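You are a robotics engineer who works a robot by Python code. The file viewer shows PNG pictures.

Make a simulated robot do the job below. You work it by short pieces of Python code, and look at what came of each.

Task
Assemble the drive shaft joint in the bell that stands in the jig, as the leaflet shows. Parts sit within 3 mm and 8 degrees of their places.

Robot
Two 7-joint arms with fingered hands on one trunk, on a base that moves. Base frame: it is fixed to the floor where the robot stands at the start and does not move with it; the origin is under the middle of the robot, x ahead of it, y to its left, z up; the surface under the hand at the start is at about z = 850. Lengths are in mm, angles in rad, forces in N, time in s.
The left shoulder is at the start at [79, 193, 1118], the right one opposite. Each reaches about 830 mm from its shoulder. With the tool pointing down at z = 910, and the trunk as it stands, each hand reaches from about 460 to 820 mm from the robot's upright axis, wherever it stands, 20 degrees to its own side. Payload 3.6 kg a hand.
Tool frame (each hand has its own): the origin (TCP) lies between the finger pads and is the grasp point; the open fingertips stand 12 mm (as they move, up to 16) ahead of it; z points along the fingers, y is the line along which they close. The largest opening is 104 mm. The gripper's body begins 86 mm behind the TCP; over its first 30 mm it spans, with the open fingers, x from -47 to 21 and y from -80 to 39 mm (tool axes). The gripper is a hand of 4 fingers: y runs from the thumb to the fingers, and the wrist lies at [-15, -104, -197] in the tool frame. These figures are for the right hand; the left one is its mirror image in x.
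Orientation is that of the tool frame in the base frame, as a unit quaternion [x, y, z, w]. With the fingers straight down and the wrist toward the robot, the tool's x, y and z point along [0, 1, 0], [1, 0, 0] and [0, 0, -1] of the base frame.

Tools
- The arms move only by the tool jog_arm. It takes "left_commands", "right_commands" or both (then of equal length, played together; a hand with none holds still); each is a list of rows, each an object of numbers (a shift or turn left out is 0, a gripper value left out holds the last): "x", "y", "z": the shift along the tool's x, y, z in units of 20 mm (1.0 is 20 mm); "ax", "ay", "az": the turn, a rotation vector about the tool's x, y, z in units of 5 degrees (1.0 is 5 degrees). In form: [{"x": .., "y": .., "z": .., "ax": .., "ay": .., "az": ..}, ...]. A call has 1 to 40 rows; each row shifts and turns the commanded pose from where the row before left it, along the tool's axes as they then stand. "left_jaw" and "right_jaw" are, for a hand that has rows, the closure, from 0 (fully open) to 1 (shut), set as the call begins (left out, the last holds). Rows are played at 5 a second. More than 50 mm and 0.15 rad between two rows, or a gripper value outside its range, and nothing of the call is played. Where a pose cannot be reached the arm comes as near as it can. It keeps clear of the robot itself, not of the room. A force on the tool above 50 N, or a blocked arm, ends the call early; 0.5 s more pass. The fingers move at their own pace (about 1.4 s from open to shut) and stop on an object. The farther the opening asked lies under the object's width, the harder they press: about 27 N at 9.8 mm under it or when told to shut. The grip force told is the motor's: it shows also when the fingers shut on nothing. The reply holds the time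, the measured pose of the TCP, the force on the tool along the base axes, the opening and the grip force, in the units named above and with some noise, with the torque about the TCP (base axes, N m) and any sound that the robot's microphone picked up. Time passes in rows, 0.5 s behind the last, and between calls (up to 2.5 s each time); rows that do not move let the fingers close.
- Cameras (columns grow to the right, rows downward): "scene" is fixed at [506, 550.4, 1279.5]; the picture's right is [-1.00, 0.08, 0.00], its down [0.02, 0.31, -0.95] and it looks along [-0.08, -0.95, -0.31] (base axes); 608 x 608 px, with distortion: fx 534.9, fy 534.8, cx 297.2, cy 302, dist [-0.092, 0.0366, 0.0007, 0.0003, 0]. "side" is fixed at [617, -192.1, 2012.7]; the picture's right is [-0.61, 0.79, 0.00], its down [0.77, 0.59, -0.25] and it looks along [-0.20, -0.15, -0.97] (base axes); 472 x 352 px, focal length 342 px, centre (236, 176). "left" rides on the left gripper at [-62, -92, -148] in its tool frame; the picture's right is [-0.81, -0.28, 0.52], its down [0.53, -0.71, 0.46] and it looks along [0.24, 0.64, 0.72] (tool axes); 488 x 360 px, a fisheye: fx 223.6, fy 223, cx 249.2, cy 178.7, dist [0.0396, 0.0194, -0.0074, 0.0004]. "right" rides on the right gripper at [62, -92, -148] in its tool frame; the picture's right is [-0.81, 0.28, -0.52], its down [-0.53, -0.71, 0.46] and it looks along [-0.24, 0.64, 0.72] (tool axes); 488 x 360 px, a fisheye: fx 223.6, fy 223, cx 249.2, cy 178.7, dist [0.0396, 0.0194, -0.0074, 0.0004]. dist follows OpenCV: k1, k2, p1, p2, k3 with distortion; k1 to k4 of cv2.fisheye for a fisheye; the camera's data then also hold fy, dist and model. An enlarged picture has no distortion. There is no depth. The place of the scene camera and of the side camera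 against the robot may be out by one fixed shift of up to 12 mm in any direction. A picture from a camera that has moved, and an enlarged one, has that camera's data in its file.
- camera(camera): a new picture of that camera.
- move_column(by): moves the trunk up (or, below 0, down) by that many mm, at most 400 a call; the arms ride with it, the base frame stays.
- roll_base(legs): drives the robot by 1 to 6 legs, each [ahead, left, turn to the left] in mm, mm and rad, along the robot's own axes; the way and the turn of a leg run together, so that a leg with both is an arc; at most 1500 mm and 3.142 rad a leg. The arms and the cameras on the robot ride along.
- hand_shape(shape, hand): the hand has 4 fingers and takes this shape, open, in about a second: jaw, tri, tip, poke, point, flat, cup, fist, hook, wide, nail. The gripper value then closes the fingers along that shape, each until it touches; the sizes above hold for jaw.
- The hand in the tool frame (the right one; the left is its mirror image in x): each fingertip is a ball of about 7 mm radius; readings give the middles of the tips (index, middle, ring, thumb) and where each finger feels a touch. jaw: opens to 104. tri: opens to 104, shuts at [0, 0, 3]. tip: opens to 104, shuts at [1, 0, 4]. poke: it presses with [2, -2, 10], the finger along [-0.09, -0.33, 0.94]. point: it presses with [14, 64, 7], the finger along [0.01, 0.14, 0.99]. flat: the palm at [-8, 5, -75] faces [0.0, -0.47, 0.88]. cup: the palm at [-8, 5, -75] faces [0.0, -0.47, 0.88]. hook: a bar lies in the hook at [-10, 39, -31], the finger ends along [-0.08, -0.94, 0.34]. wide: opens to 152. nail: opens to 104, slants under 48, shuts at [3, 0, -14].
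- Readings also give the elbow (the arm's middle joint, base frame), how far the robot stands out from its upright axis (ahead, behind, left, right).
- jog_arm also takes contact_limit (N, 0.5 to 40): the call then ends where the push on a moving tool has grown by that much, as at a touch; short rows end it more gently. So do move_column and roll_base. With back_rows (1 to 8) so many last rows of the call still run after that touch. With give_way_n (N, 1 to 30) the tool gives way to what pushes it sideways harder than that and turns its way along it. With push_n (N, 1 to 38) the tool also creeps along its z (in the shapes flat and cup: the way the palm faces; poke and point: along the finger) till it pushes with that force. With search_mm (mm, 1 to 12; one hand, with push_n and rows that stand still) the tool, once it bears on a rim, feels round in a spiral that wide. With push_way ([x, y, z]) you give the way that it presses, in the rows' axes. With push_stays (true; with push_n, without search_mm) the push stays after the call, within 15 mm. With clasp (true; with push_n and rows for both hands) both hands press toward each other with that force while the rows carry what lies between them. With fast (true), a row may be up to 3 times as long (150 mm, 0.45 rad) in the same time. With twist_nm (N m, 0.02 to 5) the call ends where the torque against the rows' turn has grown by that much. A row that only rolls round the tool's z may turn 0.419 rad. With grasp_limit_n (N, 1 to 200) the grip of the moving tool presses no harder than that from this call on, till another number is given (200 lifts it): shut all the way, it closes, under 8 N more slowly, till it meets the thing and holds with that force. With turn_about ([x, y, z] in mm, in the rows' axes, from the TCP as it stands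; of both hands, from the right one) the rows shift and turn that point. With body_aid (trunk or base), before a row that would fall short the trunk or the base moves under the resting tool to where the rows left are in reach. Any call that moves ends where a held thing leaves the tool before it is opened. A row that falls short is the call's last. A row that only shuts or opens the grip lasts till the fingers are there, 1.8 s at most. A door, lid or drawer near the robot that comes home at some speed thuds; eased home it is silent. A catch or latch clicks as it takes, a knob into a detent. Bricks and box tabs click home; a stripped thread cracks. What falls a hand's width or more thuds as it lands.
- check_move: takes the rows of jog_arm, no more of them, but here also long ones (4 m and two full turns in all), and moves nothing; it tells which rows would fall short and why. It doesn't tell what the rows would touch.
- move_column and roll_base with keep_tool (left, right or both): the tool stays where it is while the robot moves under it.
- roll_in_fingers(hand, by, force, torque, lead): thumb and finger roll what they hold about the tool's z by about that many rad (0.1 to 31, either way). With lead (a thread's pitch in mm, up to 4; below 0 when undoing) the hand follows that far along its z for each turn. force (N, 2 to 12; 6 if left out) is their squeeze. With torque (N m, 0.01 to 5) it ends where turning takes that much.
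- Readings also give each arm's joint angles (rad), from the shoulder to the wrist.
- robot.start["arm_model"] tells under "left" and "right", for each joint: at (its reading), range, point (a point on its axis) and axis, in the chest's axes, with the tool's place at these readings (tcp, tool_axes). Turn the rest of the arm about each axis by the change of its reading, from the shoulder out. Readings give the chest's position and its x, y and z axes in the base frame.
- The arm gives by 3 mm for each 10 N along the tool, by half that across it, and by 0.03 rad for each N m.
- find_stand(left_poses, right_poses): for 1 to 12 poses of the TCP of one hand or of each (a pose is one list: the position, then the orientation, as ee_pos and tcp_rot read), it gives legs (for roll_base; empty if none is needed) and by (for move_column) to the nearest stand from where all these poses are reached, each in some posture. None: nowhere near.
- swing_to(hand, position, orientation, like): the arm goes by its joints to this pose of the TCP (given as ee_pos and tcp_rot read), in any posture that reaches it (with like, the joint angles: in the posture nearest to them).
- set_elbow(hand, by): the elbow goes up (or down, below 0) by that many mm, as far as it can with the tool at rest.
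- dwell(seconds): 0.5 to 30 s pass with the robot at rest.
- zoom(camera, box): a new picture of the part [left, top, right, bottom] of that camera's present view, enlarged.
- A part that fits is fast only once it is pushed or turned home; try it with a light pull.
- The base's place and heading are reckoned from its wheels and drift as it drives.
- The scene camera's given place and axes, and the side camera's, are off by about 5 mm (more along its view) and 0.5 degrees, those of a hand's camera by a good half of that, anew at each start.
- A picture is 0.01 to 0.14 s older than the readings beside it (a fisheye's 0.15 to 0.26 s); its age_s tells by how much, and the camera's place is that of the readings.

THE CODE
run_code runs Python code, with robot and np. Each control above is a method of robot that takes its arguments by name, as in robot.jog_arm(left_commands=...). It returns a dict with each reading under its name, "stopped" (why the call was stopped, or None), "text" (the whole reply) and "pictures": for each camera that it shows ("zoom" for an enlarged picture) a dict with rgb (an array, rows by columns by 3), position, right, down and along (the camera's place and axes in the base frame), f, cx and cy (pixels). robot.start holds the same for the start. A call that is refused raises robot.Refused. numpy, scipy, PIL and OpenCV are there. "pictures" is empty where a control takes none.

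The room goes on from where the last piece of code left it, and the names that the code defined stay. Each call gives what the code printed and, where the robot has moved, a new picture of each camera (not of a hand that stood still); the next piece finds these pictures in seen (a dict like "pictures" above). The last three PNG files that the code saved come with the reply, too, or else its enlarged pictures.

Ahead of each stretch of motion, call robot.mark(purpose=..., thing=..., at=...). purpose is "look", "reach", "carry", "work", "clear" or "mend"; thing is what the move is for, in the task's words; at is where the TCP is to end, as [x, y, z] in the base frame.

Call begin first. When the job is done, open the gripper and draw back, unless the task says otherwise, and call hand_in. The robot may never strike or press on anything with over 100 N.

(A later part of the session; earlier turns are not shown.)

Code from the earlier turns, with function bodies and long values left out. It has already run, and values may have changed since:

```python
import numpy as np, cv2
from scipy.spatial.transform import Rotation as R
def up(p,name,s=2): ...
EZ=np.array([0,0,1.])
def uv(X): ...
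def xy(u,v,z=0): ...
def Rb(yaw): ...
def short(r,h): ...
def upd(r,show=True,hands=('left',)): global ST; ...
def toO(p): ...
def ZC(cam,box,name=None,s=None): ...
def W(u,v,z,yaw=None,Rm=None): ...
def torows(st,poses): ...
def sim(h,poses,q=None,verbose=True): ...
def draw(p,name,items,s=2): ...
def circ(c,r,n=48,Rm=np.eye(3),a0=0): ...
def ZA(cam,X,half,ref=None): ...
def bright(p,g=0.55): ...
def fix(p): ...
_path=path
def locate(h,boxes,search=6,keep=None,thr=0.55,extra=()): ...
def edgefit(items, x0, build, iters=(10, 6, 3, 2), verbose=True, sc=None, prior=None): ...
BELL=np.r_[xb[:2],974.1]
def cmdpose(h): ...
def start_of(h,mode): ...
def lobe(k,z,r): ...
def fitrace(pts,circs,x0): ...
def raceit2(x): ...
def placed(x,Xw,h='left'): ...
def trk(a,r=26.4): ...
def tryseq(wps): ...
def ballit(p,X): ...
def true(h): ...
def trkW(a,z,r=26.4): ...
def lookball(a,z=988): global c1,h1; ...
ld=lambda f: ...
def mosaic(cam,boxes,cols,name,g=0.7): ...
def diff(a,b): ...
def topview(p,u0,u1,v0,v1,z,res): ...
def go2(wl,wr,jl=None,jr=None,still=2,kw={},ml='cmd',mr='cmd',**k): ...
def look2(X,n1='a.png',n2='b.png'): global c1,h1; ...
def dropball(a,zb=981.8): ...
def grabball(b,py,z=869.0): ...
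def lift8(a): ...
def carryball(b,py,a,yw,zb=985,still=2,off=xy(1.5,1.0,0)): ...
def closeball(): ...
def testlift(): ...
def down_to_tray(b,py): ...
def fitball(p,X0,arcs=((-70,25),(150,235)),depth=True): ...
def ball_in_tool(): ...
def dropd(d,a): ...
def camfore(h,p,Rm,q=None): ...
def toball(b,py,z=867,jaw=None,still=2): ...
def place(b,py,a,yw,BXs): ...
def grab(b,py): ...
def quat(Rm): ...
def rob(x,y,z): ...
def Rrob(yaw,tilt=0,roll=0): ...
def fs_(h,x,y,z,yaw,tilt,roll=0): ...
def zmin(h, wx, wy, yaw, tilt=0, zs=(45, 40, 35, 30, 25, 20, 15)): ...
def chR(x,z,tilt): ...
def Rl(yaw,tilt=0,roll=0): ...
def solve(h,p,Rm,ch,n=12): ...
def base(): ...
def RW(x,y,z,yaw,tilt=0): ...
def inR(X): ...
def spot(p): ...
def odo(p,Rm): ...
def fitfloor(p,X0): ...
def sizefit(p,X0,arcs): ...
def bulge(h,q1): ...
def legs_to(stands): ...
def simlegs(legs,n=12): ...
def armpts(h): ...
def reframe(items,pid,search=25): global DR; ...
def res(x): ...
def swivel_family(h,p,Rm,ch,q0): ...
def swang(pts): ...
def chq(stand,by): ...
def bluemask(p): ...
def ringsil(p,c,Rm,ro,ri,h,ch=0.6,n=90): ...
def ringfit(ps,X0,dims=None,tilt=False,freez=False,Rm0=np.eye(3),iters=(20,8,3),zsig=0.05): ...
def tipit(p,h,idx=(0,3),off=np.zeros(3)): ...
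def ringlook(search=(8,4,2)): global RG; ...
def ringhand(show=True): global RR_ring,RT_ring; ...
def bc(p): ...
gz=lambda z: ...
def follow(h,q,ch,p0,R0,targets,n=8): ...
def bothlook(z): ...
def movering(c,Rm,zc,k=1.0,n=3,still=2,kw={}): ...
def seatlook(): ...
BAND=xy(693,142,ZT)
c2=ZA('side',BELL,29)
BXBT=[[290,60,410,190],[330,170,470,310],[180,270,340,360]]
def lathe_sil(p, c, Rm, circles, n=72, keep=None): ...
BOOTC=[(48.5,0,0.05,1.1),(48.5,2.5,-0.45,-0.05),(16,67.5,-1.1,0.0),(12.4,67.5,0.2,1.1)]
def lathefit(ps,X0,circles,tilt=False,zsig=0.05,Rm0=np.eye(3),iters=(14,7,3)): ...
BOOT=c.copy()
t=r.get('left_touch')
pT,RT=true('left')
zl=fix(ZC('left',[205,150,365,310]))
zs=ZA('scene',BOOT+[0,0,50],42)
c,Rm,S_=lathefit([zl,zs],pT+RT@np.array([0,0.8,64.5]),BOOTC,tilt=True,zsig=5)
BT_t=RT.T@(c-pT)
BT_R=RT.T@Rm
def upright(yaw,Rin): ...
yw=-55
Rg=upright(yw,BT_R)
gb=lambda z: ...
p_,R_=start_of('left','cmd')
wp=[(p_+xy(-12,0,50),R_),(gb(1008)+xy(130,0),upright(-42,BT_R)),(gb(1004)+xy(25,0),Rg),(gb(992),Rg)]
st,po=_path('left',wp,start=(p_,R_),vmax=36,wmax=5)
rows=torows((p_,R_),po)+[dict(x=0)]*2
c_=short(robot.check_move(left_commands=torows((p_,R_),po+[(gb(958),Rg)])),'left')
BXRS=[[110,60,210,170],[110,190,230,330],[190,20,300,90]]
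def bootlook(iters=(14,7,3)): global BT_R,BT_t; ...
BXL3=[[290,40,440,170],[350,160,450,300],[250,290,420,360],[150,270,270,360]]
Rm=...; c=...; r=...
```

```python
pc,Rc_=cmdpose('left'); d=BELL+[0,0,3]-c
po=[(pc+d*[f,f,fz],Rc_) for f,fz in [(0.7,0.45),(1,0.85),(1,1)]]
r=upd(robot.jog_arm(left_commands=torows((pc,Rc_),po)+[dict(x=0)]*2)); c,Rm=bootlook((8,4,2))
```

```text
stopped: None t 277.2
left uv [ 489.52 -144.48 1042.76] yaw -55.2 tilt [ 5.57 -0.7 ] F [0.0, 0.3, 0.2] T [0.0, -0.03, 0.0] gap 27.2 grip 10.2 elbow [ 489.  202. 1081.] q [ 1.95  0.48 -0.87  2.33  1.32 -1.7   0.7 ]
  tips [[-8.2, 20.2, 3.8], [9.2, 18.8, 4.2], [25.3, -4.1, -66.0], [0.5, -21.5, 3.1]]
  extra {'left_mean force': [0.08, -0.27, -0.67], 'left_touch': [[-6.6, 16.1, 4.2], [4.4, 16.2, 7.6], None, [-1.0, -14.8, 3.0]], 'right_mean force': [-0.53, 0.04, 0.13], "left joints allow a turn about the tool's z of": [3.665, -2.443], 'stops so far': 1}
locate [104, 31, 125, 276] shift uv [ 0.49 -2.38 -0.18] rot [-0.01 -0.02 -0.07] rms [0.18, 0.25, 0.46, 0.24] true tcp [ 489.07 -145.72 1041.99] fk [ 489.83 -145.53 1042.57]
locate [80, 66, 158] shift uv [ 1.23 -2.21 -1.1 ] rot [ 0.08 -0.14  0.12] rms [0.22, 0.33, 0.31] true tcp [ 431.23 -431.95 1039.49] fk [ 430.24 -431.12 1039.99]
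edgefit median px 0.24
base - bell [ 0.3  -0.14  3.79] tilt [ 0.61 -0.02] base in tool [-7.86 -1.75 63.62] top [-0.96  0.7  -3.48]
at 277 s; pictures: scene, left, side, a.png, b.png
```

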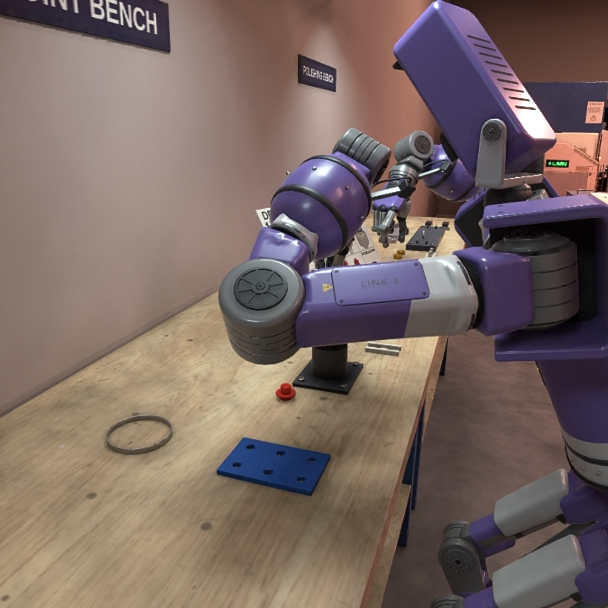

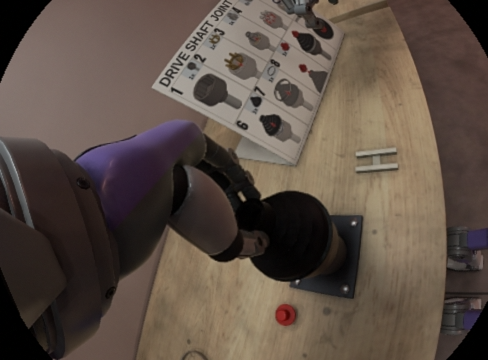

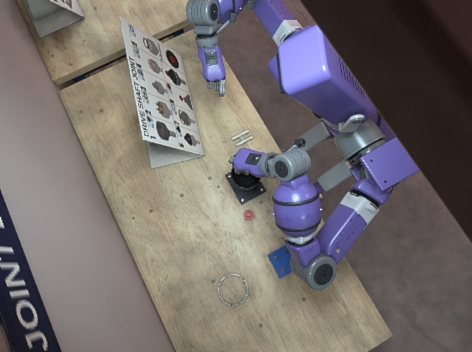

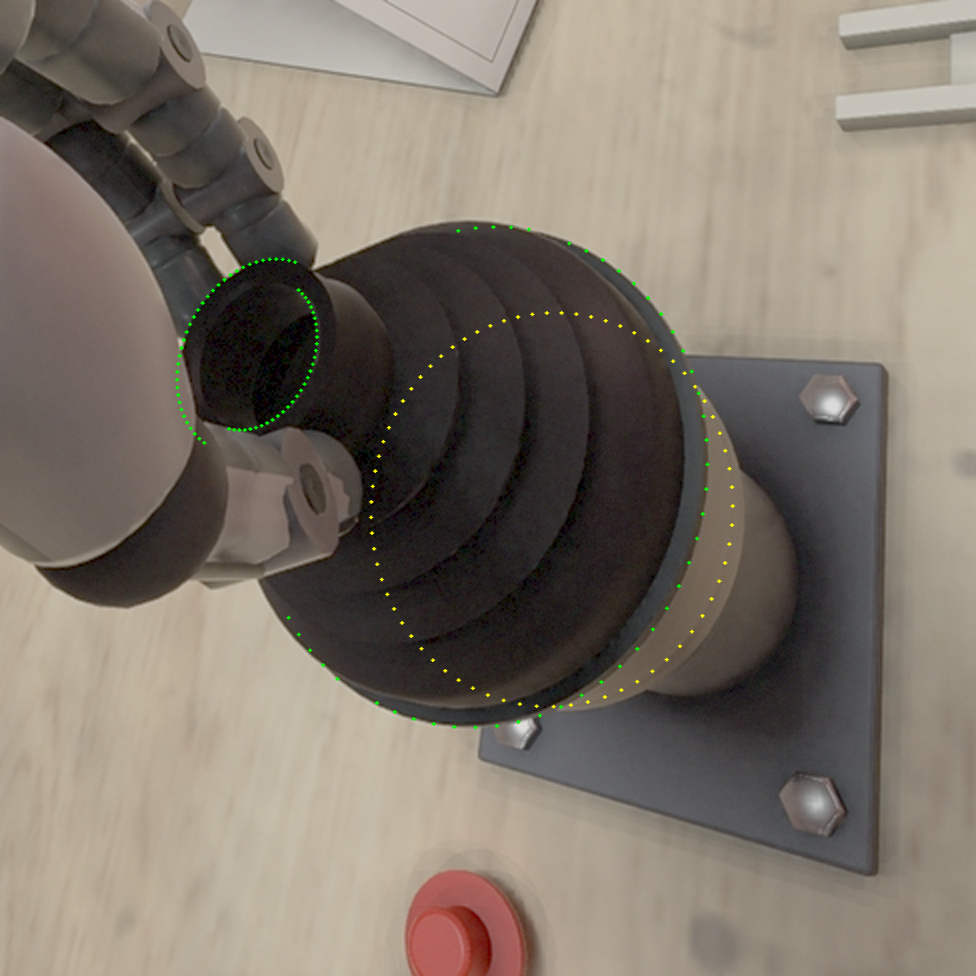

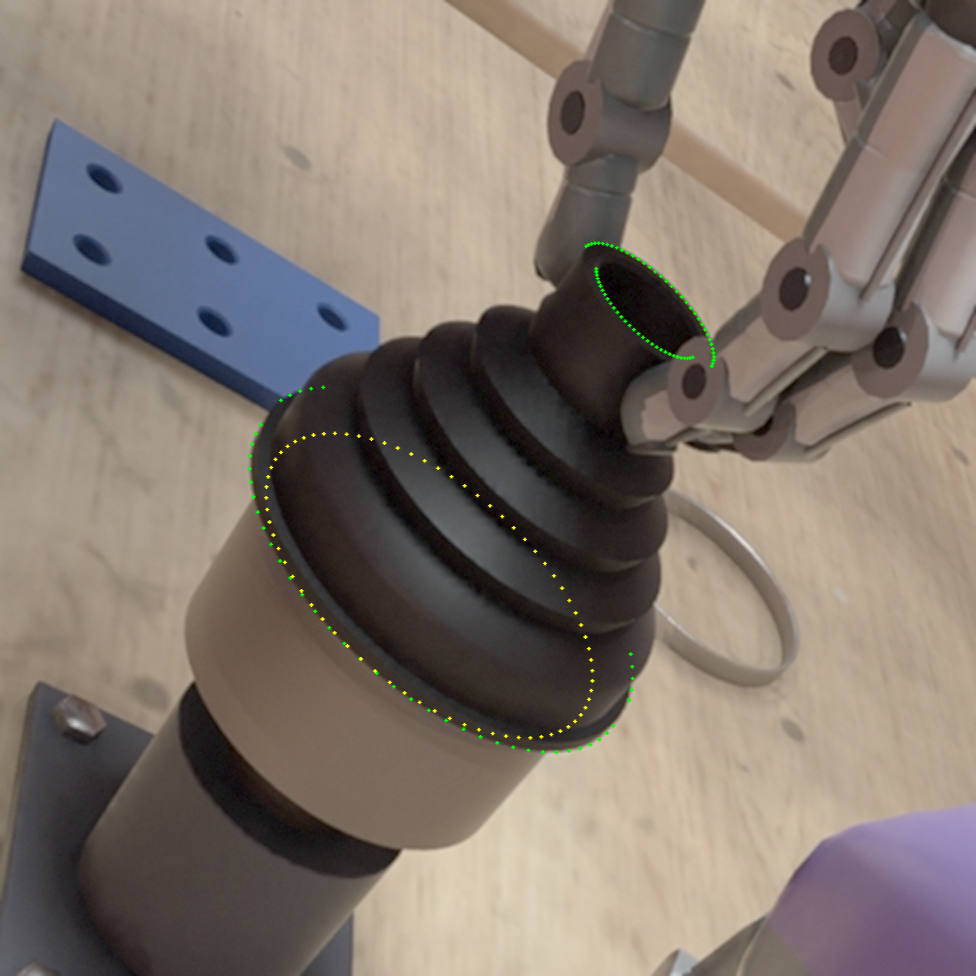

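```python
pc,Rc_=cmdpose('left'); d=(BELL-c)*[1,1,0]
po=[(pc+d-[0,0,z],Rc_) for z in (2.5,5,7.5,10,12.5,14.5,16.5,18,19.5,21,22.5)]
r=upd(robot.jog_arm(left_commands=torows((pc,Rc_),po),contact_limit=5.)); print([l for l in r['text'].split('\n') if 'sound' in l or 'heard' in l]); c,Rm=bootlook((8,4,2))
```

```text
stopped: stopped in row 11 (left hand): the force on the tool changed by as much as was asked; the commanded pose now lies on the row's line, as far along as the tool got t 279.9
left uv [ 490.19 -144.54 1026.36] yaw -55.0 tilt [ 5.58 -0.8 ] F [-2.2, 1.2, 5.1] T [-0.03, -0.02, -0.04] gap 27.0 grip 9.8 elbow [ 483.  207. 1071.] q [ 1.91  0.5  -0.9   2.36  1.28 -1.68  0.69]
  tips [[-8.9, 18.8, 3.5], [9.0, 18.8, 2.5], [25.3, -4.1, -66.0], [0.5, -21.5, 3.1]]
  extra {'left_touch': [[-5.9, 14.9, 3.2], [4.8, 16.6, 8.7], None, [-1.4, -16.2, 2.9]], "left joints allow a turn about the tool's z of": [3.665, -2.443], 'heard': 'snap', 'stops so far': 1, 'stopped in row 11 (left hand)': "the force on the tool changed by as much as was asked; the commanded pose now lies on the row's line, as far along as the tool got"}
['heard: snap']
locate [107, 30, 108, 255] shift uv [-0.1  -1.38  0.15] rot [ 0.13 -0.04  0.04] rms [0.24, 0.24, 0.34, 0.2] true tcp [ 489.12 -145.76 1025.14] fk [ 489.5  -144.56 1026.95]
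locate [79, 66, 156] shift uv [ 1.51 -2.37 -1.49] rot [ 0.11 -0.14  0.13] rms [0.21, 0.32, 0.35] true tcp [ 430.9  -431.98 1039.26] fk [ 429.45 -430.4  1040.88]
edgefit median px 0.32
base - bell [  0.57  -0.11 -12.68] tilt [-0.4   0.22] base in tool [-7.63 -1.81 63.25] top [-1.52 -0.13 -3.95]
at 280 s; pictures: scene, left, side, a.png, b.png
```

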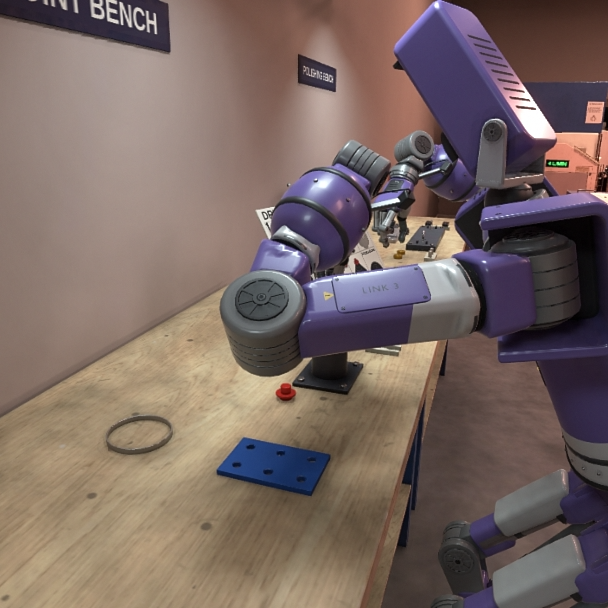

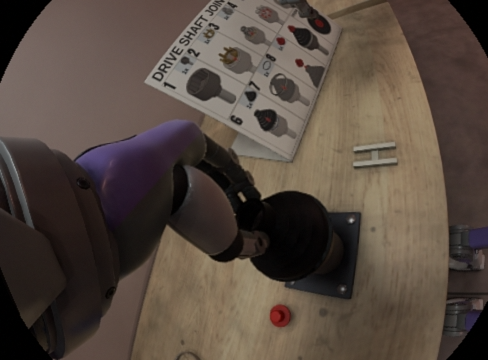

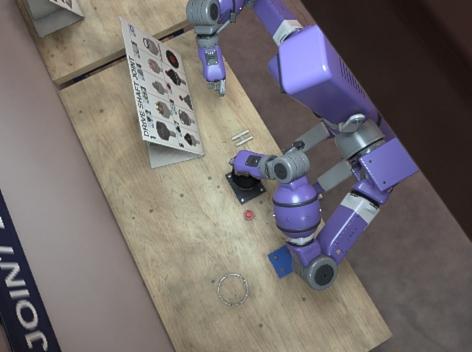

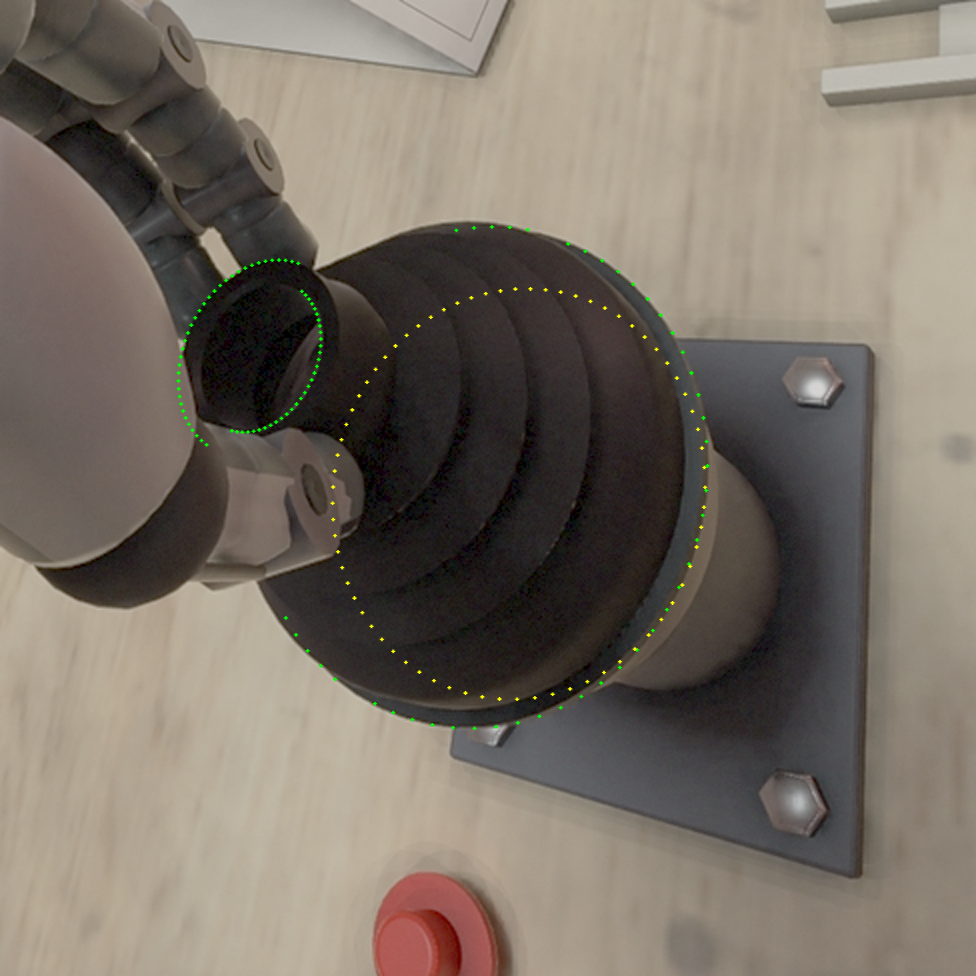

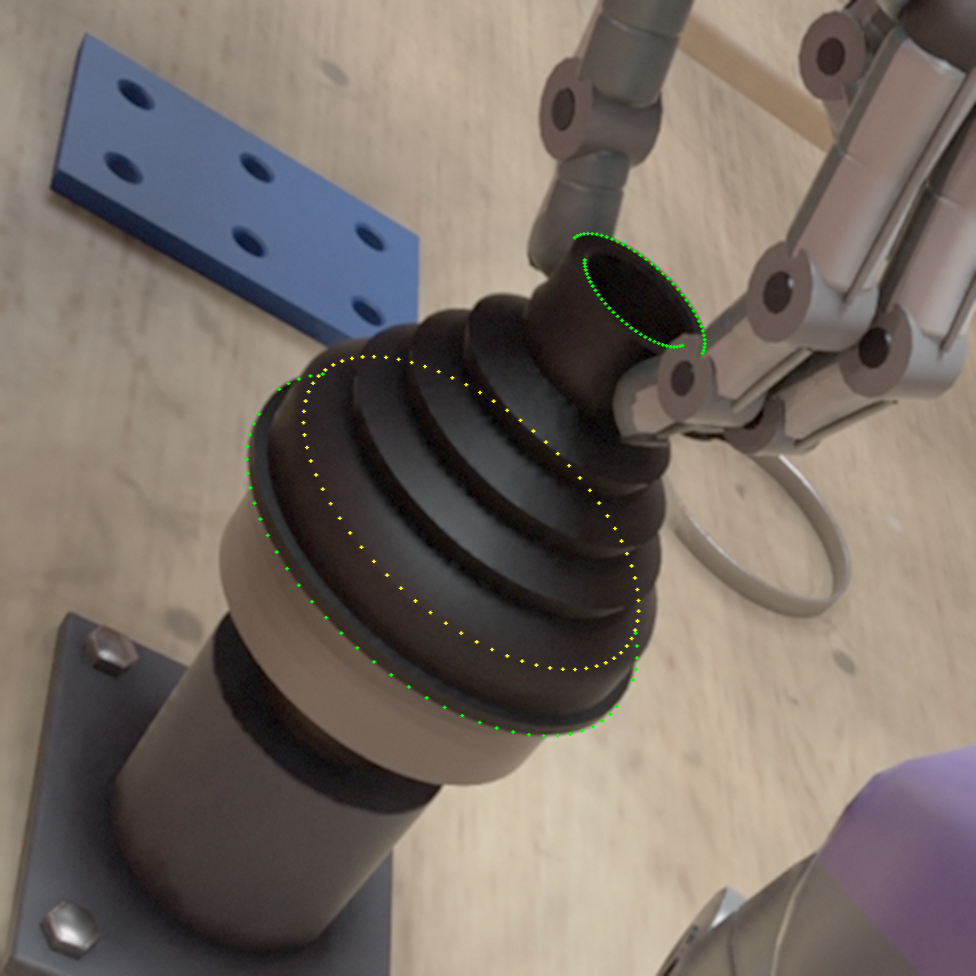

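```python
BOOTON=c.copy()
robot.mark(purpose='clear',thing='boot',at=[float(a) for a in toO(BELL+[0,0,85])])
r=upd(robot.hand_shape(shape='jaw',hand='left'))
p_,R_=start_of('left','cmd'); yb=-20
wp=[(p_+[0,0,32],R_),W(560,-45,1045,-42),W(680,125,925,yb-2),W(693,142,882,yb)]
st,po=_path('left',wp,start=(p_,R_),vmax=42,wmax=6); o=sim('left',po)
print([uv(p).round().tolist() for p,_ in po])
rows=torows((p_,R_),po)+[dict(x=0)]*2; c_=short(robot.check_move(left_commands=torows((p_,R_),po+[W(693,142,858,yb)])),'left'); print(len(rows),c_)
if c_=='ok':
    robot.mark(purpose='reach',thing='clamp band',at=[float(a) for a in toO(BAND+[0,0,11])])
    r=upd(robot.jog_arm(left_commands=rows))
```

```text
stopped: None t 280.8
left uv [ 489.74 -144.5  1024.96] yaw -55.0 tilt [ 5.45 -0.59] F [1.0, -0.1, -0.1] T [0.01, 0.01, 0.05] gap 98.0 grip 0.1 elbow [ 484.  207. 1068.] q [ 1.91  0.5  -0.9   2.36  1.27 -1.68  0.69]
  tips [[-6.3, 56.5, 3.5], [11.0, 57.8, 4.5], [28.1, 55.3, 0.5], [0.1, -57.8, 2.7]]
  extra {'stops so far': 1}
sim err 0.0 min leaflet clearance 175 lowest elbow 1013.0 end elbow [ 344.  310. 1013.] [ 1.44  1.01 -0.74  1.72  1.14 -1.2   0.19]
[[490.0, -145.0, 1050.0], [495.0, -139.0, 1056.0], [514.0, -110.0, 1054.0], [541.0, -73.0, 1049.0], [563.0, -41.0, 1044.0], [582.0, -13.0, 1036.0], [602.0, 15.0, 1023.0], [621.0, 43.0, 1006.0], [640.0, 69.0, 986.0], [657.0, 93.0, 965.0], [671.0, 113.0, 941.0], [683.0, 130.0, 917.0], [690.0, 138.0, 894.0], [693.0, 142.0, 882.0]]
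16 ok
stopped: None t 284.3
left uv [692.88 143.99 880.96] yaw -20.1 tilt [ 0.19 -0.17] F [-0.4, -0.3, -0.5] T [-0.04, -0.01, 0.01] gap 98.1 grip 0.1 elbow [ 353.  324. 1013.] q [ 1.44  1.01 -0.74  1.73  1.14 -1.19  0.19]
  tips [[-6.0, 57.3, 3.3], [11.4, 58.7, 3.3], [27.6, 59.7, 0.1], [0.2, -59.1, 2.4]]
  extra {'left_mean force': [-0.05, 0.0, -0.35], 'right_mean force': [-0.2, 0.15, -0.24], "left joints allow a turn about the tool's z of": [1.745, -3.142], 'stops so far': 1}
at 284 s; pictures: scene, left, side
```

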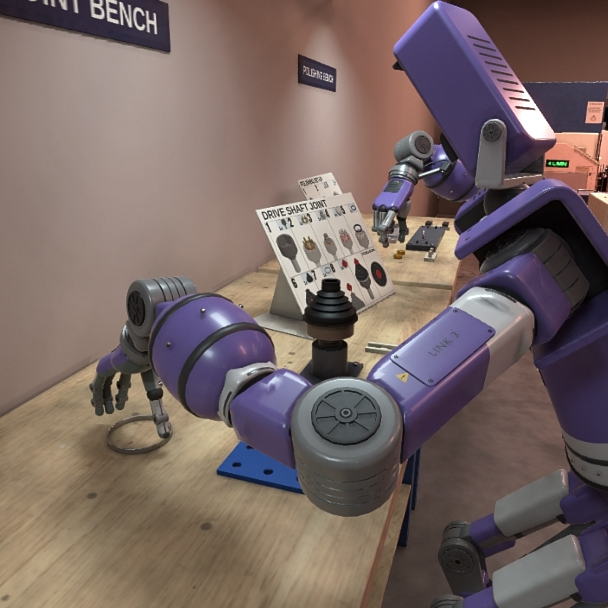

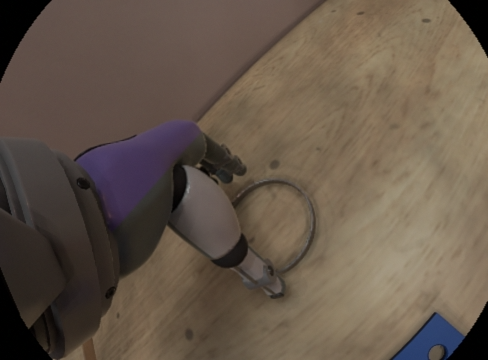

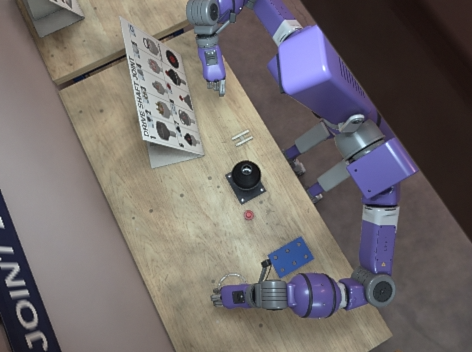

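```python
BXBD=[[270,40,420,170],[320,170,460,300],[130,270,280,360]]
locate('left',BXBD); pT,RT=true('left')
zl=fix(ZC('left',[195,140,355,300])); zs=ZA('scene',BAND+[0,0,15],48)
_rs=ringsil
def ringsil(p,c,Rm,ro,ri,h,ch=None,n=90): return _rs(p,c,Rm,ro,ri,h,0.6 if ro<40 else 0.15,n)
c,Rm,ro,ri,hh=ringfit([zl,zs],BAND+[0,0,4],dims=(47.75,46.25,8),iters=(12,6,3)); print(uv(c),'in tool',RT.T@(c-pT)); BD=c.copy()
draw(bright(zl,.8),'a.png',[(ringsil(zl,c,Rm,ro,ri,hh)[0],(0,255,0))]+tipit(zl,'left',(0,1,2,3)),2); draw(zs,'b.png',[(ringsil(zs,c,Rm,ro,ri,hh)[0],(0,255,0))]+tipit(zs,'left',(0,1,2,3)),2)
zb=ZA('scene',BELL+[0,0,15],42); zr=fix(ZA('right',BELL,48)); cb,Rb2,S_=lathefit([zb,zr],BOOTON,BOOTC,tilt=True,zsig=5,iters=(6,3,2)); print('boot',uv(cb-BELL),np.degrees(uv(Rb2[:,2])[:2]))
draw(bright(zb,.6),'c.png',[(S_[0],(0,255,0))],1)
```

```text
locate [142, 36, 56] shift uv [-0.48  0.1   0.52] rot [0.02 0.11 0.03] rms [0.15, 0.17, 0.3] true tcp [691.16 142.29 880.99] fk [692.95 142.64 880.14]
edgefit median px 0.55
[692.59 142.1  853.55] in tool [ 0.33  1.28 27.45]
edgefit median px 0.3
boot [ -0.35   0.87 -11.18] [-0.03  0.2 ]
at 284 s; pictures: a.png, b.png, c.png
```

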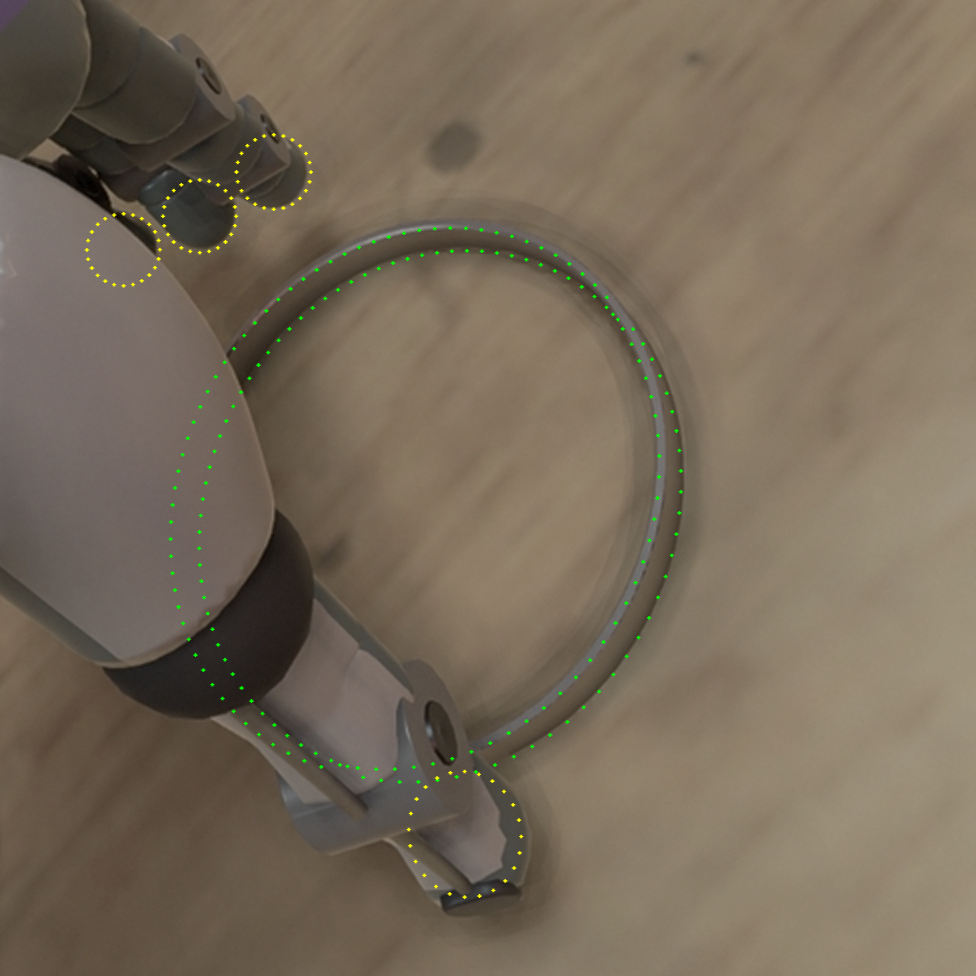

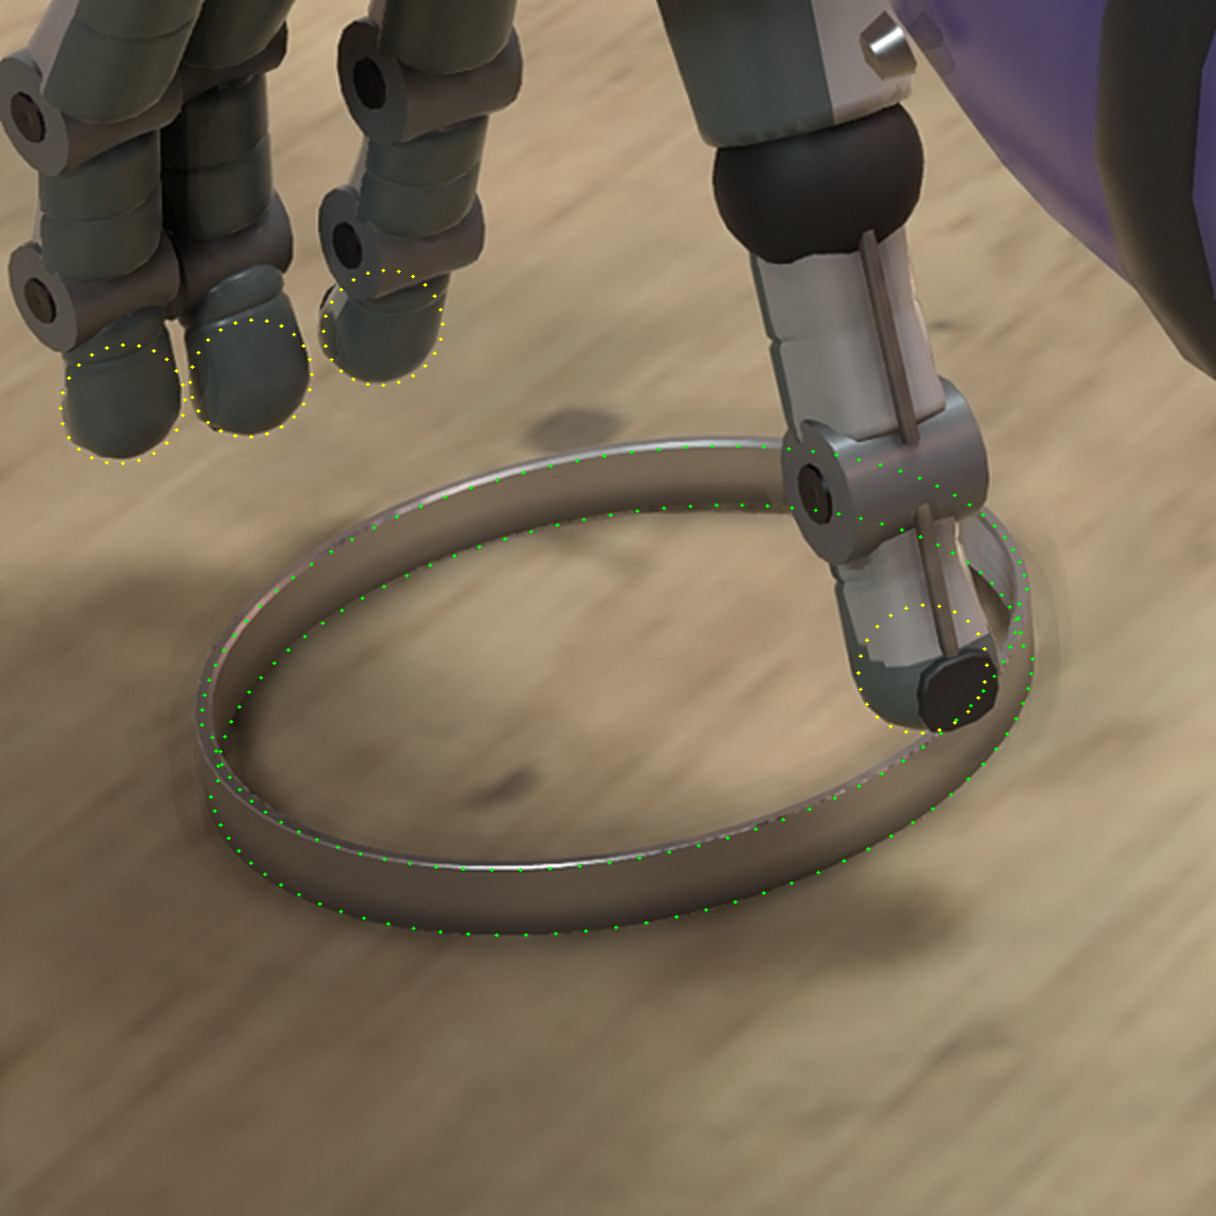

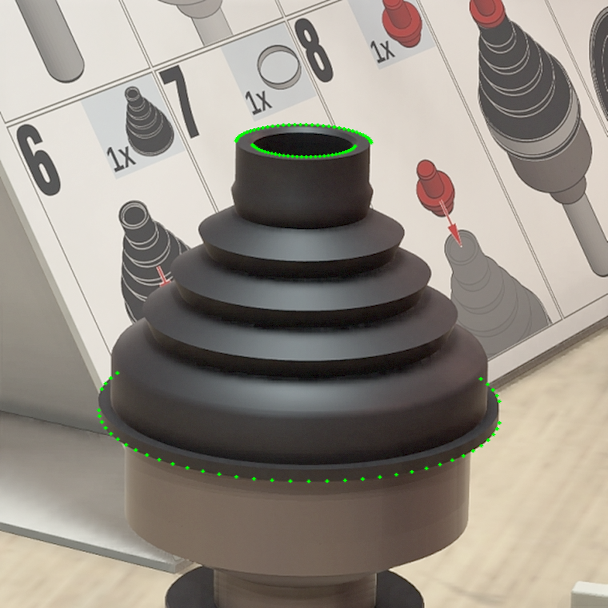

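```python
rows=[dict(x=-0.03,y=0.07,z=0.35),dict(x=-0.015,y=0.03,z=0.35),dict(z=0.17),dict(z=0.08)]+[dict(z=0.04)]*4
r=upd(robot.jog_arm(left_commands=rows,contact_limit=2.5))
r=upd(robot.jog_arm(left_commands=[dict(x=0)]*3,left_jaw=0.17,grasp_limit_n=9.))
t=r.get('left_touch')
if t and (t[0] or t[1]) and t[3] and r['left_grasp_force']>4:
    robot.mark(purpose='carry',thing='clamp band',at=[float(a) for a in toO(BELL+[0,0,2])])
    r=upd(robot.jog_arm(left_commands=[dict(z=-0.1),dict(z=-0.2),dict(z=-0.25)]+[dict(x=0)]*2))
locate('left',BXBD); pT,RT=true('left')
zl=fix(ZC('left',[185,130,345,290])); zs=ZA('scene',BAND+[0,0,15],48)
c,Rm,ro,ri,hh=ringfit([zl,zs],pT+RT@np.array([1.2,0,7]),dims=(47.9,46.3,8.6),tilt=True,freez=True,iters=(12,6,3)); print(uv(c),np.degrees(uv(Rm[:,2])[:2]),'in tool',RT.T@(c-pT))
draw(bright(zl,.8),'a.png',[(ringsil(zl,c,Rm,ro,ri,hh)[0],(0,255,0))],2); draw(zs,'b.png',[(ringsil(zs,c,Rm,ro,ri,hh)[0],(0,255,0))],2)
```

```text
stopped: None t 286.4
left uv [694.67 140.61 859.36] yaw -20.1 tilt [ 0.24 -0.28] F [-0.8, 0.0, -0.5] T [-0.05, -0.02, 0.02] gap 98.1 grip 0.1 elbow [ 350.  323. 1005.] q [ 1.4   1.   -0.74  1.71  1.11 -1.15  0.18]
  tips [[-6.0, 57.3, 3.3], [11.4, 58.7, 3.3], [27.6, 59.7, 0.1], [0.2, -59.1, 2.4]]
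  extra {"left joints allow a turn about the tool's z of": [1.745, -2.967], 'stops so far': 1}
stopped: None t 287.9
left uv [694.8  140.56 859.66] yaw -20.1 tilt [ 0.34 -0.23] F [1.4, 0.1, 0.2] T [-0.04, -0.06, -0.01] gap 90.6 grip 9.1 elbow [ 352.  325. 1003.] q [ 1.4   1.   -0.74  1.71  1.11 -1.15  0.18]
  tips [[-6.5, 54.4, 4.6], [11.0, 54.0, 4.1], [27.3, 50.5, 0.4], [0.0, -52.7, 3.1]]
  extra {'left_mean force': [-0.09, -0.08, 0.38], 'left_touch': [[-6.3, 48.6, 3.0], [10.1, 50.1, 6.1], None, [0.4, -45.8, 3.9]], 'right_mean force': [0.04, -0.17, -0.13], "left joints allow a turn about the tool's z of": [1.745, -2.967], 'stops so far': 1}
stopped: None t 288.9
left uv [694.39 141.58 869.46] yaw -20.1 tilt [ 0.19 -0.17] F [0.3, -1.0, 0.2] T [0.03, -0.03, 0.0] gap 90.3 grip 9.1 elbow [ 352.  326. 1009.] q [ 1.42  1.   -0.74  1.72  1.12 -1.17  0.19]
  tips [[-6.5, 54.4, 4.6], [11.5, 53.3, 4.5], [27.3, 50.5, 0.4], [0.0, -52.7, 3.1]]
  extra {'left_mean force': [-0.14, -0.16, -0.34], 'left_touch': [[-5.6, 48.9, 2.9], [10.2, 48.2, 3.2], None, [-0.2, -45.8, 2.3]], 'right_mean force': [-0.14, -0.33, -0.17], "left joints allow a turn about the tool's z of": [1.745, -2.967], 'stops so far': 1}
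locate [131, 28, 53] shift uv [ 0.67 -1.19  0.19] rot [-0.04  0.02 -0.  ] rms [0.14, 0.18, 0.2] true tcp [693.3  140.   870.12] fk [694.65 140.34 869.21]
edgefit median px 0.54
[694.94 141.08 863.55] [0.95 1.31] in tool [1.59 1.13 6.58]
at 289 s; pictures: scene, left, side, a.png, b.png
```

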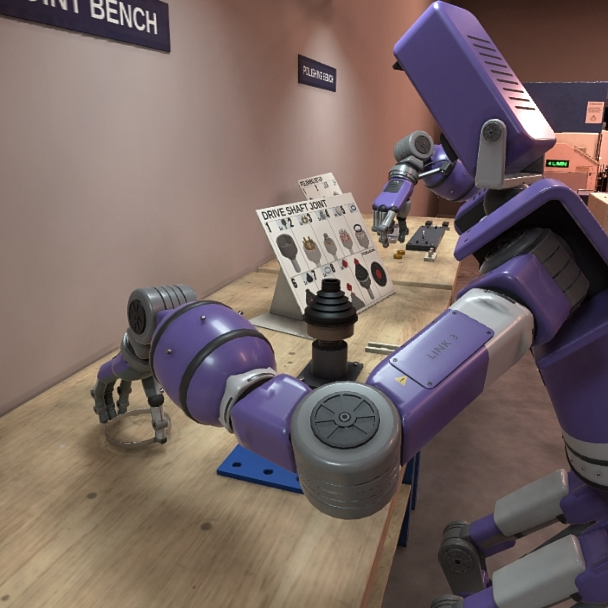

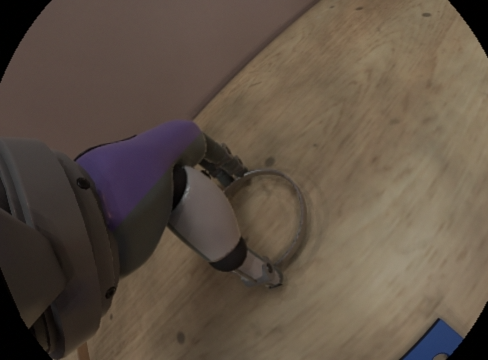

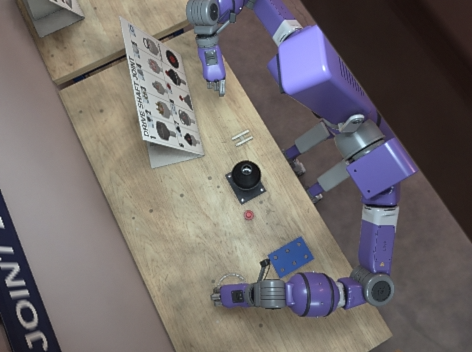

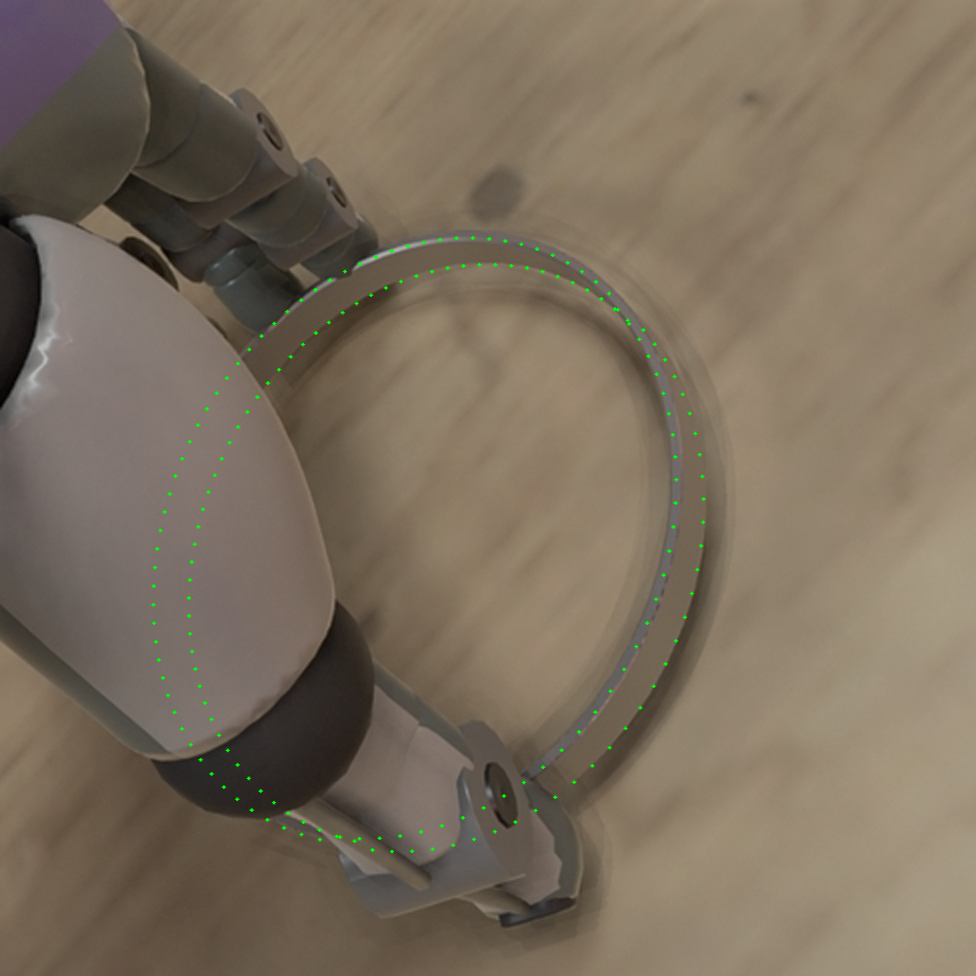

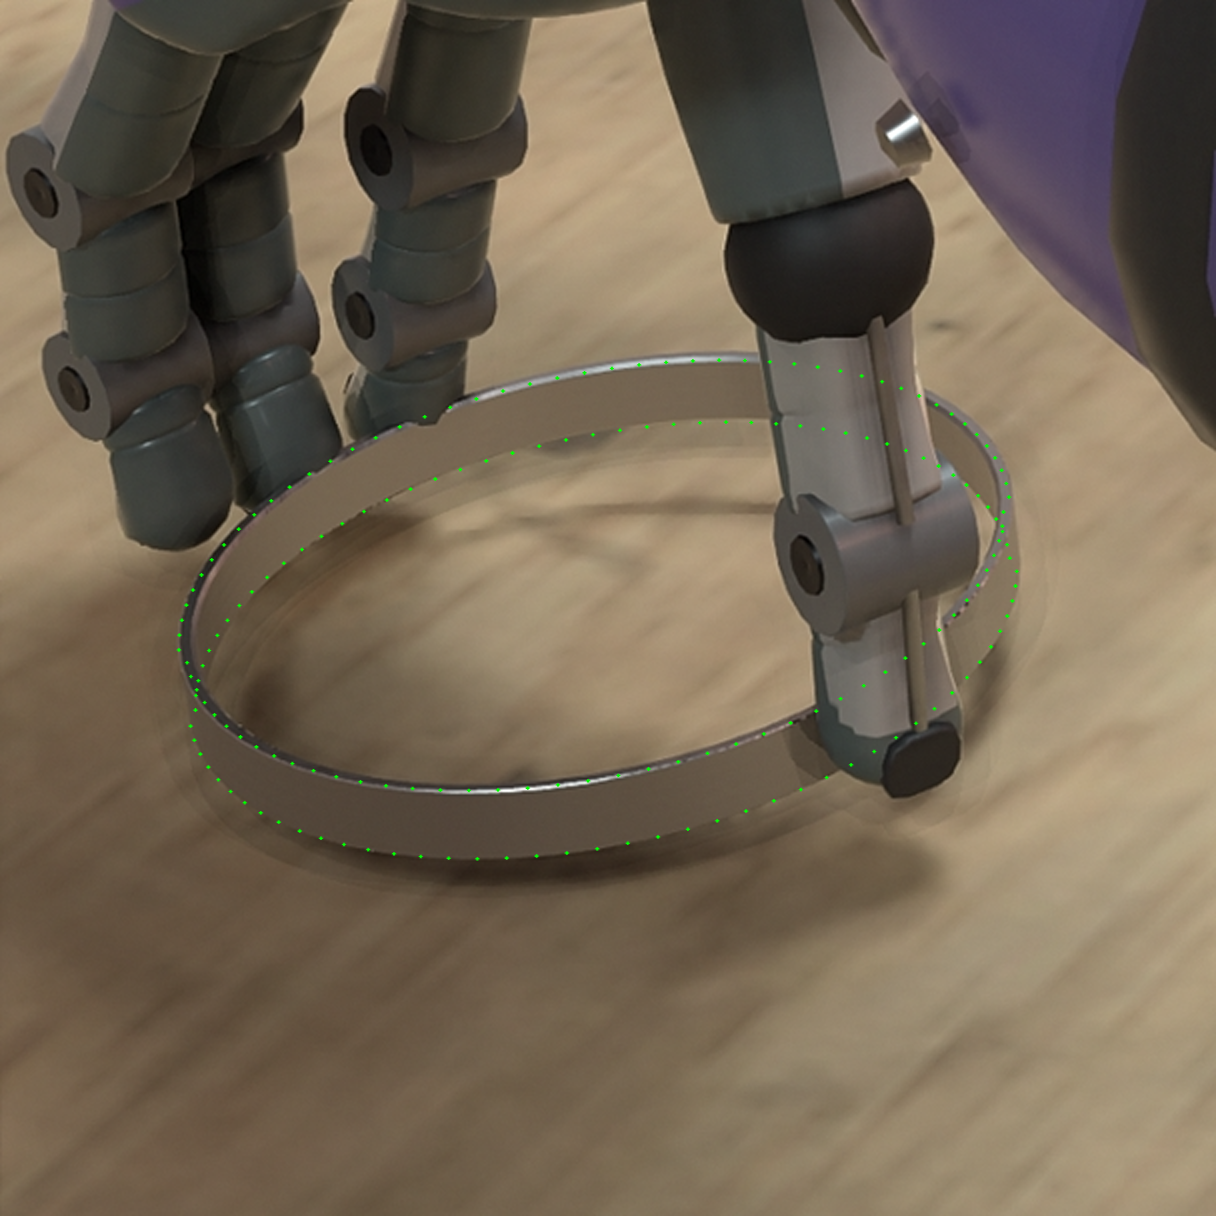

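```python
BD_t=RT.T@(c-pT); BD_R=RT.T@Rm
yw=-55; Rg=upright(yw,BD_R); AXB=BELL+xy(0,0.4); gd=lambda z:AXB*[1,1,0]+[0,0,z]-Rg@BD_t
p_,R_=start_of('left','cmd')
wp=[(p_+xy(-8,-10,55),R_),(gd(1042)+xy(95,130),upright(-40,BD_R)),(gd(1056)+xy(22,28),upright(-52,BD_R)),(gd(1040),Rg),(gd(992),Rg)]
st,po=_path('left',wp,start=(p_,R_),vmax=38,wmax=5); o=sim('left',po)
print([uv(p+Rm_@BD_t-BELL*[1,1,0]).round().tolist() for p,Rm_ in po])
rows=torows((p_,R_),po)+[dict(x=0)]*2; c_=short(robot.check_move(left_commands=torows((p_,R_),po+[(gd(965),Rg)])),'left'); print(len(rows),c_)
```

```text
sim err 0.0 min leaflet clearance 156 lowest elbow 1014.0 end elbow [ 463.  191. 1042.] [ 1.82  0.52 -0.91  2.37  1.25 -1.65  0.69]
[[206.0, 287.0, 885.0], [201.0, 279.0, 919.0], [191.0, 266.0, 946.0], [176.0, 246.0, 971.0], [158.0, 220.0, 995.0], [138.0, 192.0, 1015.0], [117.0, 162.0, 1031.0], [97.0, 134.0, 1041.0], [77.0, 106.0, 1047.0], [56.0, 76.0, 1052.0], [35.0, 46.0, 1055.0], [13.0, 17.0, 1053.0], [-0.0, 0.0, 1033.0], [-0.0, 0.0, 1008.0], [-0.0, 0.0, 992.0]]
17 ok
at 289 s; pictures: scene, side
```

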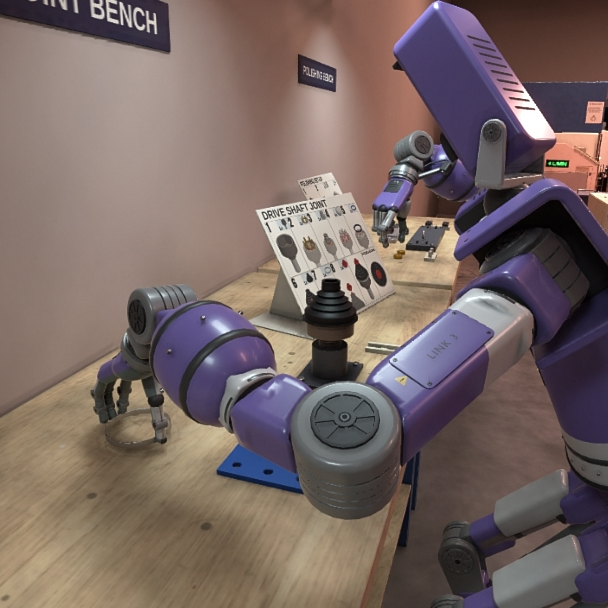

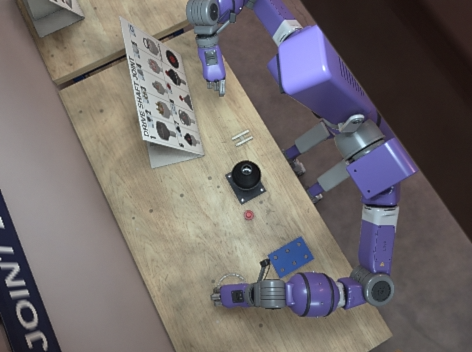

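```python
r=upd(robot.jog_arm(left_commands=rows))
def bandlook(iters=(12,6,3)):
    global BD_t,BD_R
    locate('left',BXL3); locate('right',BXRS); pT,RT=true('left')
    zl=fix(ZC('left',[185,130,345,290])); zr=fix(ZA('right',BELL+[0,0,8],45))
    c,Rm,ro,ri,hh=ringfit([zl,zr],pT+RT@BD_t,dims=(47.9,46.3,8.6),tilt=True,freez=True,Rm0=RT@BD_R,iters=iters)
    cb,_,S_=lathefit([zl,zr],BELL-[0,0,12],BOOTC,zsig=2,iters=(6,3,2))
    print('band - bell',uv(c-BELL),'boot - bell',uv(cb-BELL),'tilt',np.degrees(uv(Rm[:,2])[:2]),'in tool',RT.T@(c-pT),'was',BD_t)
    draw(bright(zl,.6),'a.png',[(ringsil(zl,c,Rm,ro,ri,hh)[0],(0,255,0)),(S_[0],(255,255,0))],2); draw(bright(zr,.7),'b.png',[(ringsil(zr,c,Rm,ro,ri,hh)[0],(0,255,0)),(S_[1],(255,255,0))],2)
    return c,Rm,cb
c,Rm,cb=bandlook()
```

```text
stopped: None t 292.4
left uv [ 484.62 -145.69  997.46] yaw -55.0 tilt [ 1.53 -0.45] F [0.8, -1.2, -0.7] T [-0.01, 0.01, -0.01] gap 89.3 grip 8.7 elbow [ 476.  211. 1039.] q [ 1.81  0.52 -0.92  2.37  1.24 -1.64  0.69]
  tips [[-5.0, 53.7, 4.1], [11.5, 53.3, 4.5], [27.3, 50.5, 0.4], [0.0, -52.7, 3.1]]
  extra {'left_mean force': [0.28, -0.11, -0.95], 'left_touch': [[-4.6, 49.6, 2.8], [10.4, 47.1, 3.3], None, [0.0, -46.6, 1.7]], 'right_mean force': [-0.32, -0.23, -0.04], "left joints allow a turn about the tool's z of": [3.665, -2.443], 'stops so far': 1}
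locate [103, 29, 84, 176] shift uv [ 0.69 -0.89 -0.9 ] rot [ 0.07 -0.02 -0.13] rms [0.27, 0.17, 0.37, 0.23] true tcp [ 483.59 -147.56  997.42] fk [ 483.87 -146.62  997.29]
locate [80, 67, 112] shift uv [ 1.4  -2.11 -1.66] rot [ 0.1  -0.15  0.14] rms [0.25, 0.43, 0.34] true tcp [ 431.35 -431.76 1039.01] fk [ 430.19 -431.05 1040.55]
edgefit median px 0.42
edgefit median px 0.24
band - bell [-1.23 -1.18 17.24] boot - bell [  0.06   0.08 -11.88] tilt [0.14 0.34] in tool [1.68 1.68 6.15] was [1.59 1.13 6.58]
at 292 s; pictures: scene, left, side, a.png, b.png
```

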